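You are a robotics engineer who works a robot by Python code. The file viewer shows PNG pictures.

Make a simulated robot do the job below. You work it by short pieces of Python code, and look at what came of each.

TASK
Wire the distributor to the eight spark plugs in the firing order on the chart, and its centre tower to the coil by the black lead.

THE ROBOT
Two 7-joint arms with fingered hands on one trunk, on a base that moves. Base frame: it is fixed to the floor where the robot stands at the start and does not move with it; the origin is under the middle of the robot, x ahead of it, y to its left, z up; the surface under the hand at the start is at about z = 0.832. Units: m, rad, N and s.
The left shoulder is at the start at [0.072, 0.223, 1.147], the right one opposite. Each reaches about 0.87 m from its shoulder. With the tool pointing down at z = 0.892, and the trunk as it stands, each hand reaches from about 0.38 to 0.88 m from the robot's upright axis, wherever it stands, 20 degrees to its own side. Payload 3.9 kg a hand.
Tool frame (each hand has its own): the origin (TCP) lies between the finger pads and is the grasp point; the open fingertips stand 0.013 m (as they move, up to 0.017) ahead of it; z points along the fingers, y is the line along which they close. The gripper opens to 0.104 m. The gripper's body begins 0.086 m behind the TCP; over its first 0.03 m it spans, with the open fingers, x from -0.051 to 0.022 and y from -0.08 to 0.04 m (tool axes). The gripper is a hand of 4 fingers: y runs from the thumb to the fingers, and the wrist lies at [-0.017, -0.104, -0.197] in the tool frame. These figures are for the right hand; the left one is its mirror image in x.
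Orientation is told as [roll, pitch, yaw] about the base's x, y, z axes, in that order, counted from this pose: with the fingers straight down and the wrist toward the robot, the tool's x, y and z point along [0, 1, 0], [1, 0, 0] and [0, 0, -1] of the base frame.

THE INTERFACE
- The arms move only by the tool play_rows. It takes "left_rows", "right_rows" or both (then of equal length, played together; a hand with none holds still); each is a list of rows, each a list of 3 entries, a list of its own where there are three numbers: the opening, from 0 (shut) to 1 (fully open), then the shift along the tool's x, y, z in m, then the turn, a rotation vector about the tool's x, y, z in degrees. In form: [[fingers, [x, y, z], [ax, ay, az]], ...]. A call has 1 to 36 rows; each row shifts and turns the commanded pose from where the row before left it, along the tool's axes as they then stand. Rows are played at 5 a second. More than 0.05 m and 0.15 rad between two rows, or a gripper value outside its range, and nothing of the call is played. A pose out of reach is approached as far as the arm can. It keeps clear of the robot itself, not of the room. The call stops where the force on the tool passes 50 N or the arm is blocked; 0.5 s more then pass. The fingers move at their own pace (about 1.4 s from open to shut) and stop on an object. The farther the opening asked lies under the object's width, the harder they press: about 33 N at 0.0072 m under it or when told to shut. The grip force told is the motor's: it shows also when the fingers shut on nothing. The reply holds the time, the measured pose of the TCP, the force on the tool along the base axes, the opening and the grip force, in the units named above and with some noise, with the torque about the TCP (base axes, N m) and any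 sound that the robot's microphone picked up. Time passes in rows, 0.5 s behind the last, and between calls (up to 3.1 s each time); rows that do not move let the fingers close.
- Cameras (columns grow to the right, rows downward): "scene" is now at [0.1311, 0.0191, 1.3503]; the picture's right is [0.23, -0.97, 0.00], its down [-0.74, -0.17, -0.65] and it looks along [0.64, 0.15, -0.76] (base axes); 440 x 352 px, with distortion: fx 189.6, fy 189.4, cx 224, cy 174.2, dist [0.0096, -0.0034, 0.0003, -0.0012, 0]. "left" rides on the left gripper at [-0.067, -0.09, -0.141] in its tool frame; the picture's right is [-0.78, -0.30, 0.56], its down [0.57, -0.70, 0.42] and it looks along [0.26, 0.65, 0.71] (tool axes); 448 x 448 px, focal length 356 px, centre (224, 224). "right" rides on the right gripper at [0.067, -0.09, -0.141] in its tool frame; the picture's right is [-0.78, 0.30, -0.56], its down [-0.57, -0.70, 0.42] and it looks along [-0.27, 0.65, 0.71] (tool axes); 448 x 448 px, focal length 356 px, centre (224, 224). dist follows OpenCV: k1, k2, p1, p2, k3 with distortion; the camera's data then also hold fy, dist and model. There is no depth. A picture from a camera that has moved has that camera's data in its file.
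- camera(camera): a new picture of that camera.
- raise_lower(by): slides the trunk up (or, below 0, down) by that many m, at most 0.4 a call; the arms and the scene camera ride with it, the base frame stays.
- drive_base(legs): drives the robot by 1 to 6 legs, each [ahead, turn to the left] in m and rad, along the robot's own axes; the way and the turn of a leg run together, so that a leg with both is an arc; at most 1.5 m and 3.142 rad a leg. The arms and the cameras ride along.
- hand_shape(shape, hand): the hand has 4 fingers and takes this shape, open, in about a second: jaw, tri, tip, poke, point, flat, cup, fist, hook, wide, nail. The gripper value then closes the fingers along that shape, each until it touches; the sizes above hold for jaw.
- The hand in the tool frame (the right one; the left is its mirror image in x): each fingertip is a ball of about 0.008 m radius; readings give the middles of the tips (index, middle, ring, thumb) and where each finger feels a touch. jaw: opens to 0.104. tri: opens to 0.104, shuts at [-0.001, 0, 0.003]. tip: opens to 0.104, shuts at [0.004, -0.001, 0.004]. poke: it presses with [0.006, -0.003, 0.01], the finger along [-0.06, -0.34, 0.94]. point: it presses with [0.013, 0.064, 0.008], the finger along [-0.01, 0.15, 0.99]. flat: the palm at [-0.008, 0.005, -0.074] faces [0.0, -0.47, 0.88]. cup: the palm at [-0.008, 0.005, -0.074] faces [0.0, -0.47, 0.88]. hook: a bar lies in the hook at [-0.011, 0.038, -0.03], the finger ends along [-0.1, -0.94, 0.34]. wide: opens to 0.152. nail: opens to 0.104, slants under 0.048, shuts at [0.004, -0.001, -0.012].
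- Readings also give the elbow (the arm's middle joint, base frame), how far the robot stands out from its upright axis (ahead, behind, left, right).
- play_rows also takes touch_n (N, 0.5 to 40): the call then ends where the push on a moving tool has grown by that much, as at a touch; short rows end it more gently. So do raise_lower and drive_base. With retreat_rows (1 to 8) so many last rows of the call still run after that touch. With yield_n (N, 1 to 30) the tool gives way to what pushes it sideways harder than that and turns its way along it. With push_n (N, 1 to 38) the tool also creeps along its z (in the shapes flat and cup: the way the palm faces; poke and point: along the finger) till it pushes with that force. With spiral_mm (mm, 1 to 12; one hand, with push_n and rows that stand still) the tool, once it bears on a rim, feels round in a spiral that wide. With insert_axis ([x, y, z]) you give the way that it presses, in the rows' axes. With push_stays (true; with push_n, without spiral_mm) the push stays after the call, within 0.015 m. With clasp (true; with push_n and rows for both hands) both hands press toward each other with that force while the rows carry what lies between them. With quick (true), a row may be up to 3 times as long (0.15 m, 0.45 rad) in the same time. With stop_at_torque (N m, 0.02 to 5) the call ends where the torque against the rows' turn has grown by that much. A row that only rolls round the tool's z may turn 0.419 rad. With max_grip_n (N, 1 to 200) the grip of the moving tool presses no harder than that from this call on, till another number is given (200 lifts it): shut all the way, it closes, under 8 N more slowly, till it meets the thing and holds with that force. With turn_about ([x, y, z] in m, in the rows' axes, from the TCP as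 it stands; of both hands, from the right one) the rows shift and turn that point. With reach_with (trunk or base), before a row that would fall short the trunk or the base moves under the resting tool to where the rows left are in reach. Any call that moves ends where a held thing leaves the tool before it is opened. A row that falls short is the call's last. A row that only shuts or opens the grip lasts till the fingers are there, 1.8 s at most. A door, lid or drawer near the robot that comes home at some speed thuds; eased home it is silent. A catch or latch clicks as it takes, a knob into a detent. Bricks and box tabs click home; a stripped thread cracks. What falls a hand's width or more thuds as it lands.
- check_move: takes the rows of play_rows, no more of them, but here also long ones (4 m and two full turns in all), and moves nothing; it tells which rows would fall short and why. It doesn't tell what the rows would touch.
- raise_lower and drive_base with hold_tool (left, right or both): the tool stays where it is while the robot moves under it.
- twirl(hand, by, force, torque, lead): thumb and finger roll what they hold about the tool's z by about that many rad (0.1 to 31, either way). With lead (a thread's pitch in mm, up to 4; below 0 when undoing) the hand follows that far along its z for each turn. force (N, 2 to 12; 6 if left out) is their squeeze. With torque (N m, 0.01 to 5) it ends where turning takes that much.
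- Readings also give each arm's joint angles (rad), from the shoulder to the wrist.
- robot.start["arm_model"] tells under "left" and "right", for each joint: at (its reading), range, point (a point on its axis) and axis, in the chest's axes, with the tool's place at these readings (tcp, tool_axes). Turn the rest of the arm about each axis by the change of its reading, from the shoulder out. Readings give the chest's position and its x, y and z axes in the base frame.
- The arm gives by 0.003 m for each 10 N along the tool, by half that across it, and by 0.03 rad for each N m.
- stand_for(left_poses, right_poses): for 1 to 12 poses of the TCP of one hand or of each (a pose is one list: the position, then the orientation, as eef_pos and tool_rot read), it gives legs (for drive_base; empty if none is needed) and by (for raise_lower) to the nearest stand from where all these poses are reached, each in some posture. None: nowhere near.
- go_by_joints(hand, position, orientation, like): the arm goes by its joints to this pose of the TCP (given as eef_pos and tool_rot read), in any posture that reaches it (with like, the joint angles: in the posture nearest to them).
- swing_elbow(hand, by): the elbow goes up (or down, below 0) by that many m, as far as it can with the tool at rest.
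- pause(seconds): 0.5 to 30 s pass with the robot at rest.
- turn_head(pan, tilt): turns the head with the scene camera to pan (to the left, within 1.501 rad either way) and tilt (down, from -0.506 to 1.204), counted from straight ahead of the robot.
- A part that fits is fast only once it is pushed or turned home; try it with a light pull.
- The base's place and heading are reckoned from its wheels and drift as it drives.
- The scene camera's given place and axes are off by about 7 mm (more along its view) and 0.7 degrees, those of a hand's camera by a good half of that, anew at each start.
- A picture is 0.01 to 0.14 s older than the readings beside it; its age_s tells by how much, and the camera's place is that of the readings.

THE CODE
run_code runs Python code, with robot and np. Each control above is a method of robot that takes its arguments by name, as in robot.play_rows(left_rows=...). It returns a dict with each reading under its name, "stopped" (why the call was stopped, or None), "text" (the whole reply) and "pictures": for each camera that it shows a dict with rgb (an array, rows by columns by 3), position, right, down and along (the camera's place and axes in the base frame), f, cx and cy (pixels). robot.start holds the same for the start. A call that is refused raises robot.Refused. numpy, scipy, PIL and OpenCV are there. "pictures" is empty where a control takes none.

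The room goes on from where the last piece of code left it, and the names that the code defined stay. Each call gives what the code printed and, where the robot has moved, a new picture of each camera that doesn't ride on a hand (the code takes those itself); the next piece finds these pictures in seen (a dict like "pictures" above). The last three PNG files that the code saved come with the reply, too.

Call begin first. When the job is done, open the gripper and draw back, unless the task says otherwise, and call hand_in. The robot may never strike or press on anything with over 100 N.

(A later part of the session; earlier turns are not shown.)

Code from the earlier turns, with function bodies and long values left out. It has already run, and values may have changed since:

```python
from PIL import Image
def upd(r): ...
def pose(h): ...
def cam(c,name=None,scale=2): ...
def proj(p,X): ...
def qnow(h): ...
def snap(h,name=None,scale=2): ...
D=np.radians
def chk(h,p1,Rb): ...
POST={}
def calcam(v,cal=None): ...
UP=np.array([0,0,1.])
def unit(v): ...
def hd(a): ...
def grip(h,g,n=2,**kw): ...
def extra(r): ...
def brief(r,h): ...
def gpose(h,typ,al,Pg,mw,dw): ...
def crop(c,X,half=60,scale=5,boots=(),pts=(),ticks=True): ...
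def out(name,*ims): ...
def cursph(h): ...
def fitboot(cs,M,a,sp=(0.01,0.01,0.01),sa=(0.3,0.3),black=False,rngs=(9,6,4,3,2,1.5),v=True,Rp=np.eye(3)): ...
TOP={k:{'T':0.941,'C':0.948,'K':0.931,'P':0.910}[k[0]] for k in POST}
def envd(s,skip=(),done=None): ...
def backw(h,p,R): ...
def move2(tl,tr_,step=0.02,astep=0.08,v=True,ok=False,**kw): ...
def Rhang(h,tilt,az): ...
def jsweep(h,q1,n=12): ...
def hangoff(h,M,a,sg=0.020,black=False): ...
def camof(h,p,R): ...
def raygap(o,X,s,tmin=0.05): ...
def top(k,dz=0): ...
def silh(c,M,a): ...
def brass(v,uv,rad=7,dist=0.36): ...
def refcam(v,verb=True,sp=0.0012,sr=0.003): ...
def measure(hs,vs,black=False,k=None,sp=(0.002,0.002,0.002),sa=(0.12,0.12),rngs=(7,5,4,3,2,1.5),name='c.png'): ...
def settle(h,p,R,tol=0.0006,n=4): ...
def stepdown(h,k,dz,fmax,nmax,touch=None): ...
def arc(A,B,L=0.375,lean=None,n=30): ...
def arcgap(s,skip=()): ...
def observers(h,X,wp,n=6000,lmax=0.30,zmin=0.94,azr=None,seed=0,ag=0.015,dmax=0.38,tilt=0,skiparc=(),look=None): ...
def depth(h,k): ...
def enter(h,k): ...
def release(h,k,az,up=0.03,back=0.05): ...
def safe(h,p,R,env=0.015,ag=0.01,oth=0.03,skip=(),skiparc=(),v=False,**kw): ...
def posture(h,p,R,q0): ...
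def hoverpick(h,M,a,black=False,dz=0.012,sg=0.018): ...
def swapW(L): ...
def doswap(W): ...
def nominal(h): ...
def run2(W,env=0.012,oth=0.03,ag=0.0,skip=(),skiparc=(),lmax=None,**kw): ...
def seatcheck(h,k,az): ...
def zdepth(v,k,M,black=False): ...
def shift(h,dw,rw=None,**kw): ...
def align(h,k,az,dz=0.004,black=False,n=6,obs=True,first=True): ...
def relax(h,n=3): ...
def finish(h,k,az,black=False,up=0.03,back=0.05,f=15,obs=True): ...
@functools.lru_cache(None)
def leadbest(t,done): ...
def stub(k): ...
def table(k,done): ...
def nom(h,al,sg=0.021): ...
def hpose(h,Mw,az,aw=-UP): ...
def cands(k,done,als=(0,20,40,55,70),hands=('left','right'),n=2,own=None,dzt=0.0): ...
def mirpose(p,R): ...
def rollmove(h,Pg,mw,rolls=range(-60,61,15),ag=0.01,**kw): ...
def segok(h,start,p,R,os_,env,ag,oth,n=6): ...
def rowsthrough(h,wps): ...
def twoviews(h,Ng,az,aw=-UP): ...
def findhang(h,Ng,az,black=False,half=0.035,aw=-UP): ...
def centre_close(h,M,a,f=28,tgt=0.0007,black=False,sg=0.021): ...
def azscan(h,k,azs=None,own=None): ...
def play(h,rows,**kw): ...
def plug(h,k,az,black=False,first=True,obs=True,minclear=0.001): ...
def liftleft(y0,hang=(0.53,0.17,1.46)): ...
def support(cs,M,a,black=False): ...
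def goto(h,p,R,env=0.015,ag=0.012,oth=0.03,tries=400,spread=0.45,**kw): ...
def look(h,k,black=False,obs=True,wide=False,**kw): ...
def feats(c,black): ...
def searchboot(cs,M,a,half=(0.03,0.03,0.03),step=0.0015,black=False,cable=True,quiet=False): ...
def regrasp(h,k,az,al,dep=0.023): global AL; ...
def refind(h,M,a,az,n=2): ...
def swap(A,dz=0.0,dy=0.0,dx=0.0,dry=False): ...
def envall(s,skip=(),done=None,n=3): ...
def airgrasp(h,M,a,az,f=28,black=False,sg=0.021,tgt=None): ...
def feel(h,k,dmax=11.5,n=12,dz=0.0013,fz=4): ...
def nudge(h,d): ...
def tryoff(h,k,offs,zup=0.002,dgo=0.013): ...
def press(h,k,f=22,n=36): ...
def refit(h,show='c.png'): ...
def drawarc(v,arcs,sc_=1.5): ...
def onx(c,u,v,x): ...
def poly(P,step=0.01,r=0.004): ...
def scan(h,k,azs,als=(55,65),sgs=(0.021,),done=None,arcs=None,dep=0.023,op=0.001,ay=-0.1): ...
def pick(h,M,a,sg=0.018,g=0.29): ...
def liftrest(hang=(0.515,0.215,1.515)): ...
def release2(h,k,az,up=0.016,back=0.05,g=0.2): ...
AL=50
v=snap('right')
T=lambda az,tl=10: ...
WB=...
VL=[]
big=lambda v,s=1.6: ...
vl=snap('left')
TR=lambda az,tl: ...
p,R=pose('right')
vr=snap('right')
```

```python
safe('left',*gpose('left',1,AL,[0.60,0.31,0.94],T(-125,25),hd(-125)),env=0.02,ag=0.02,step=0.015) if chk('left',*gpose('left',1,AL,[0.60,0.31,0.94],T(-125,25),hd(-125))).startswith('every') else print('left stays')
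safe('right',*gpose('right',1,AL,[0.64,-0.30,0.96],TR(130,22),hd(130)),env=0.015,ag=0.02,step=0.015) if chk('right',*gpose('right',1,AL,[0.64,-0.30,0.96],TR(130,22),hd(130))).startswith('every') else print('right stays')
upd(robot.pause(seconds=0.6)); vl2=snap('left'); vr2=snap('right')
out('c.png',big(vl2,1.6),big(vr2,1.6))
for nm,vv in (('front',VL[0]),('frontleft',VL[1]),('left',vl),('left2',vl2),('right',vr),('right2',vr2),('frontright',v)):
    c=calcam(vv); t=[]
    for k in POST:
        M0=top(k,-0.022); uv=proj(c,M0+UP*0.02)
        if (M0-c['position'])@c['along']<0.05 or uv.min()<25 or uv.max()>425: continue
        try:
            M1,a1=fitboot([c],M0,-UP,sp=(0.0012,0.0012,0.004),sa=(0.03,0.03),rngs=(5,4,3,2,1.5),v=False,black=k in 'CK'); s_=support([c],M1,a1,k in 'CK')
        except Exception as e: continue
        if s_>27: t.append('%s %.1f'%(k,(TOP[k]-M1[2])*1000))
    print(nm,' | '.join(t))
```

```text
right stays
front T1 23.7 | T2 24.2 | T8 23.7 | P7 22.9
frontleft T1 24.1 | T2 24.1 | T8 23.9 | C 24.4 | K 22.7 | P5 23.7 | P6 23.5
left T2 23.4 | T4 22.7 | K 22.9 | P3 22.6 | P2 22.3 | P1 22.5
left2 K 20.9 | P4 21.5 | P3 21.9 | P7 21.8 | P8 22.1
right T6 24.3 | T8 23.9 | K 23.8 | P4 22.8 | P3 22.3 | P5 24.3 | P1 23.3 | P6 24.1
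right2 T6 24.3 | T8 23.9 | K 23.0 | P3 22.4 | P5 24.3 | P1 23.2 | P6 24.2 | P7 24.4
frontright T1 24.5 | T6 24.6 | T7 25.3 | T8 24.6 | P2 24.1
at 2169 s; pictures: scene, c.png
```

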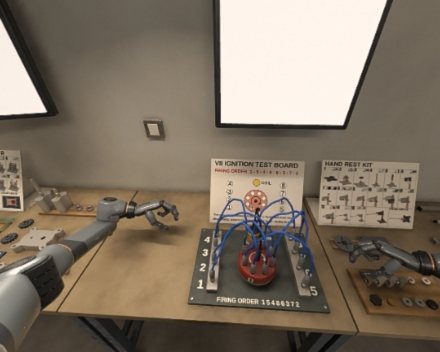

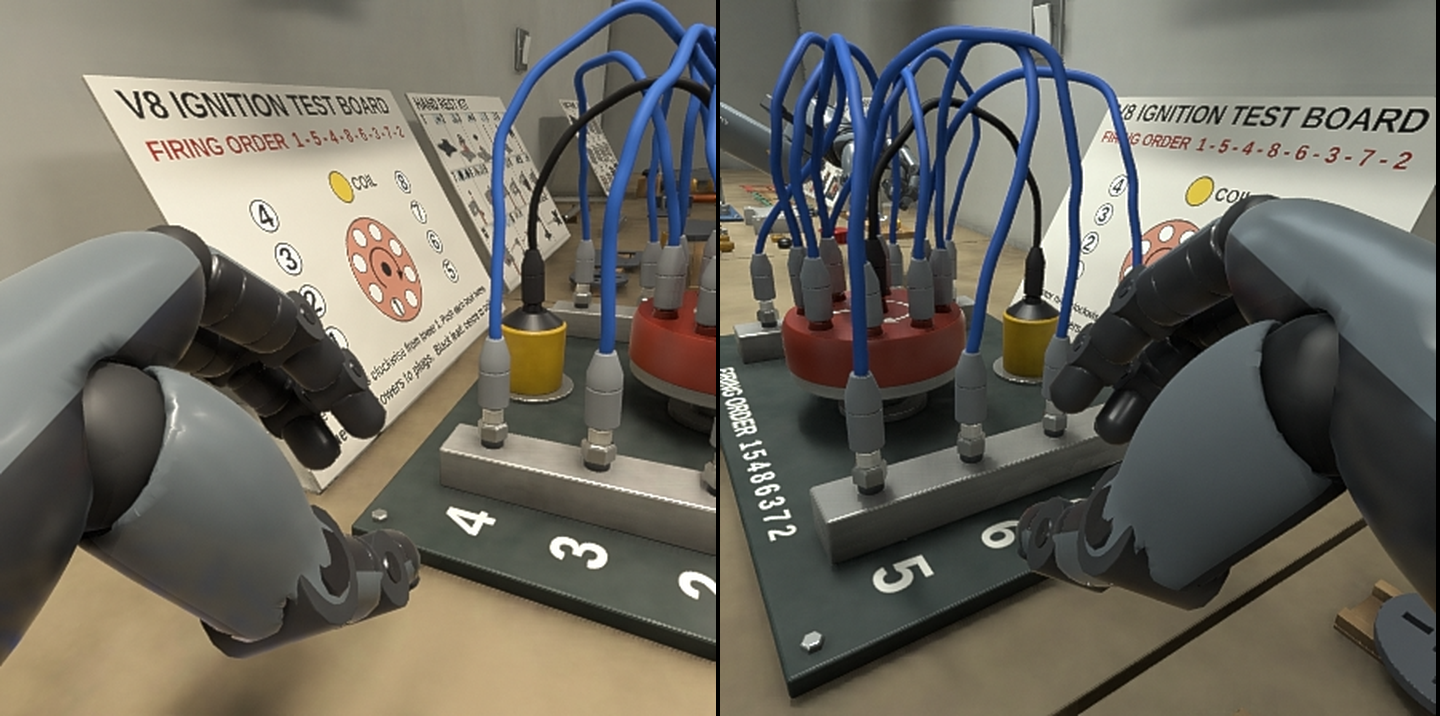

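```python
p,R=pose('left'); safe('left',p+[-0.06,0.06,0.12],R,env=0.02,ag=0.02,step=0.02); grip('left',1.0,3,max_grip_n=200)
p,R=pose('right'); safe('right',p+[-0.03,-0.06,0.12],R,env=0.015,ag=0.02,step=0.02); grip('right',1.0,3,max_grip_n=200)
r=upd(robot.pause(seconds=5)); print(extra(r)); brief(r,'left'); brief(r,'right')
print(envd(cursph('left')),envd(cursph('right')),arcgap(cursph('left')),arcgap(cursph('right')))
ims=[cam('scene')['rgb'].astype(float) for i in range(4)]; im=np.mean(ims,0).astype(np.uint8)
Image.fromarray(im[170:320,175:345]).resize((1190,1050),Image.LANCZOS).save('e.png')
out('d.png',crop(calcam(vl),top('T3',-0.005),50,6),crop(calcam(vr),top('T5',-0.005),50,6))
s0=robot.start['pictures']['scene']['rgb']; out('c.png',np.array(Image.fromarray(s0).resize((792,634),Image.LANCZOS)),np.array(Image.fromarray(im).resize((792,634),Image.LANCZOS)))
```

```text
[]
L p [0.5416, 0.3723, 1.0635] rot [-0.699, -0.438, -0.606] F [0.0, 0.7, -0.5] w 0.1009 0.1 q [0.36, 1.23, -0.58, 1.06, -0.41, 1.32, 1.95] 
R p [0.5143, -0.3921, 1.0746] rot [0.699, -0.436, 0.791] F [-0.6, -0.2, 0.0] w 0.0958 0.0 q [0.4, 1.04, -0.24, 0.85, -0.8, 1.7, 2.0] 
(0.22085312850711875, 'table') (0.18199732607731828, 'kit') 0.231 0.207
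at 2185 s; pictures: scene, e.png, d.png, c.png
```

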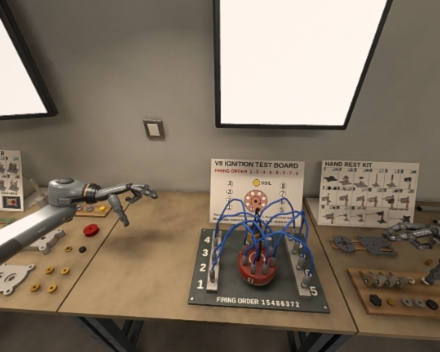

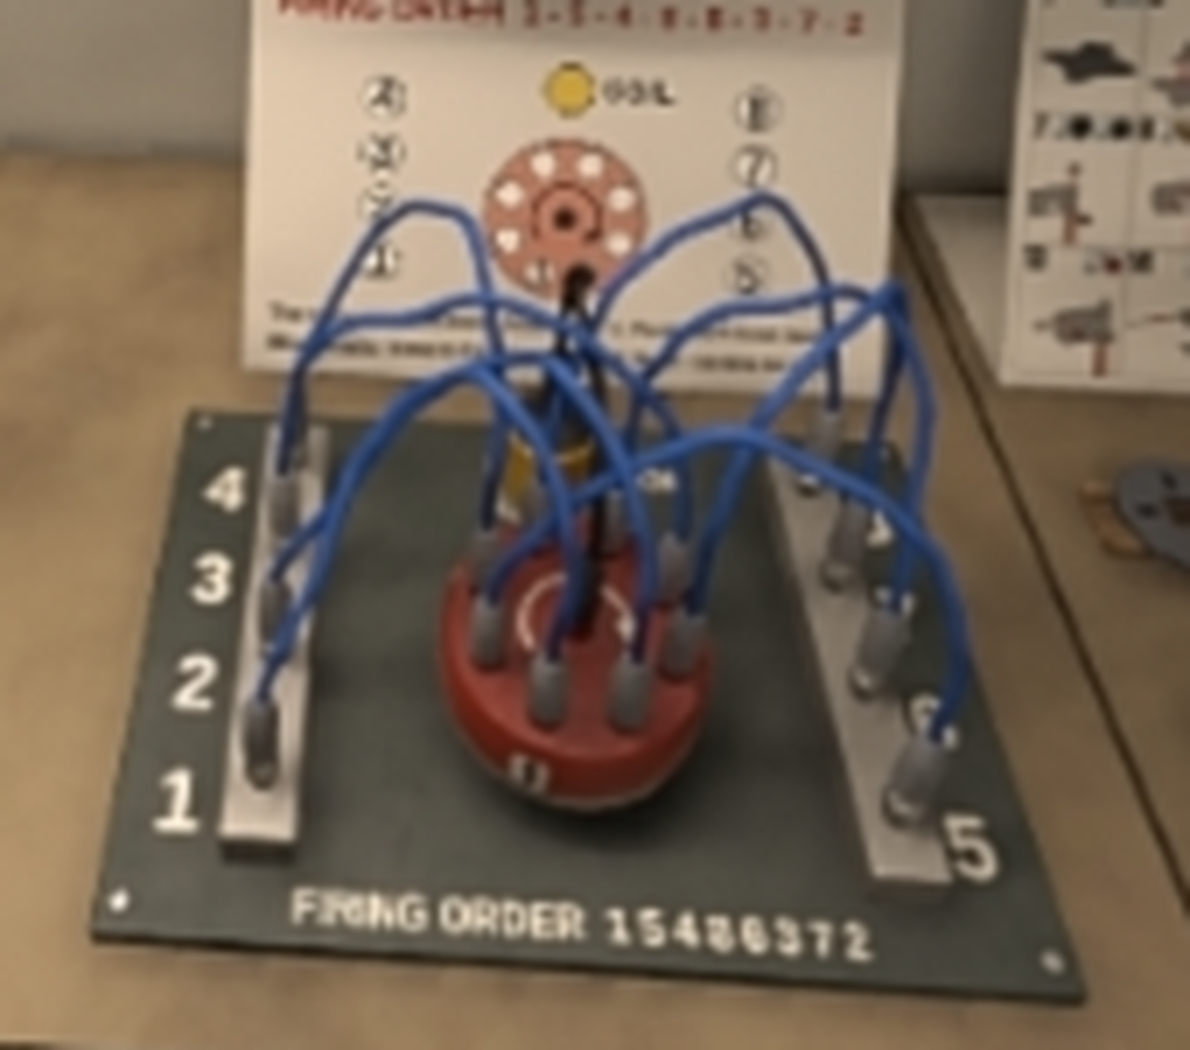

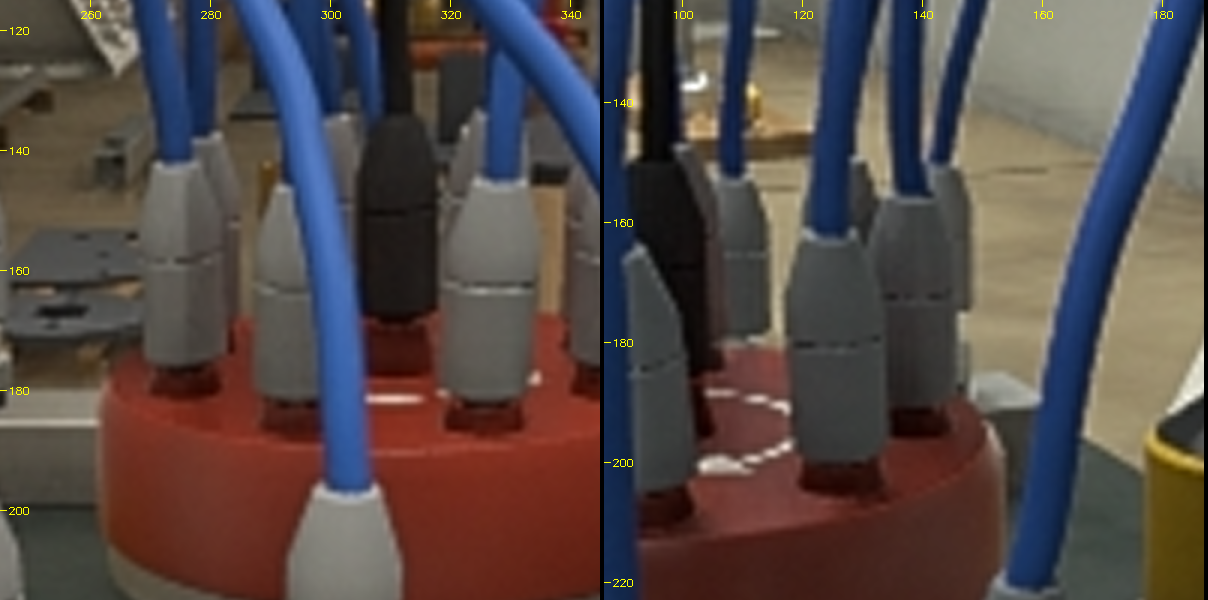

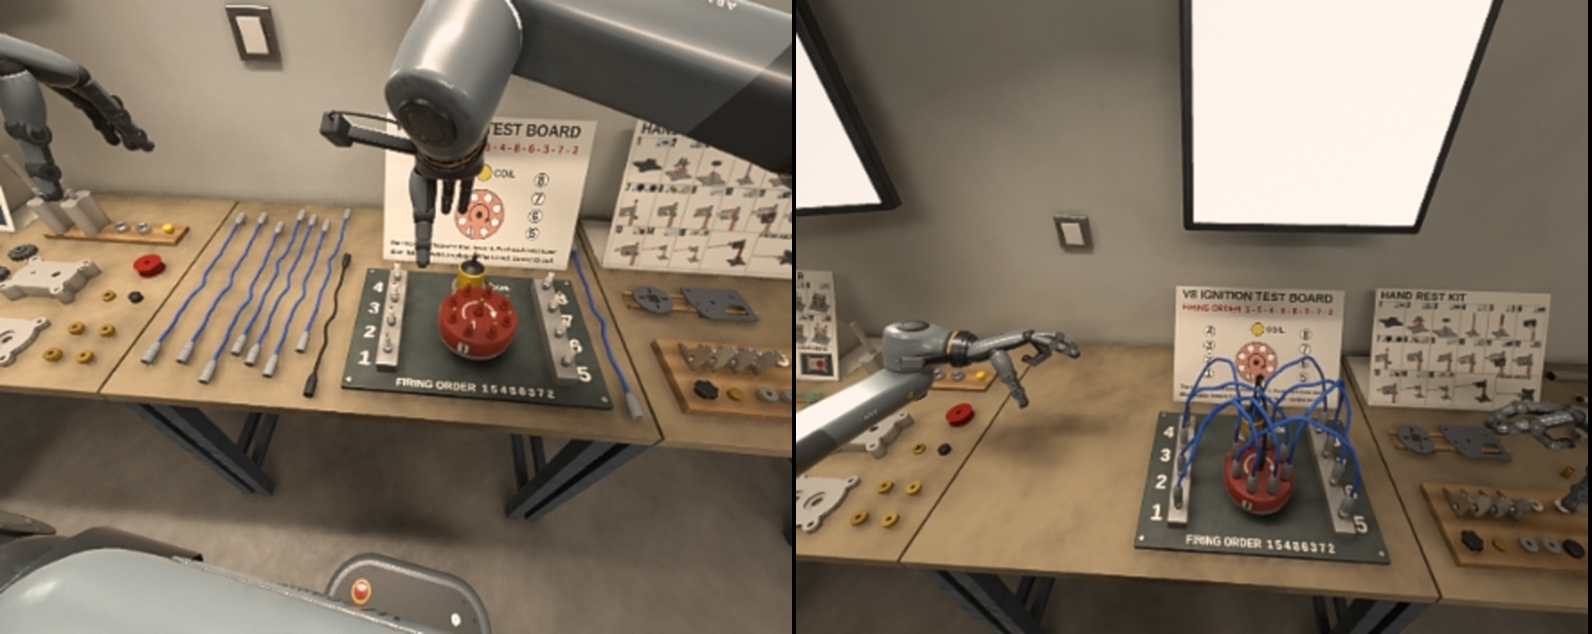

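Request:
hand_in()

```text
Handed in.
```

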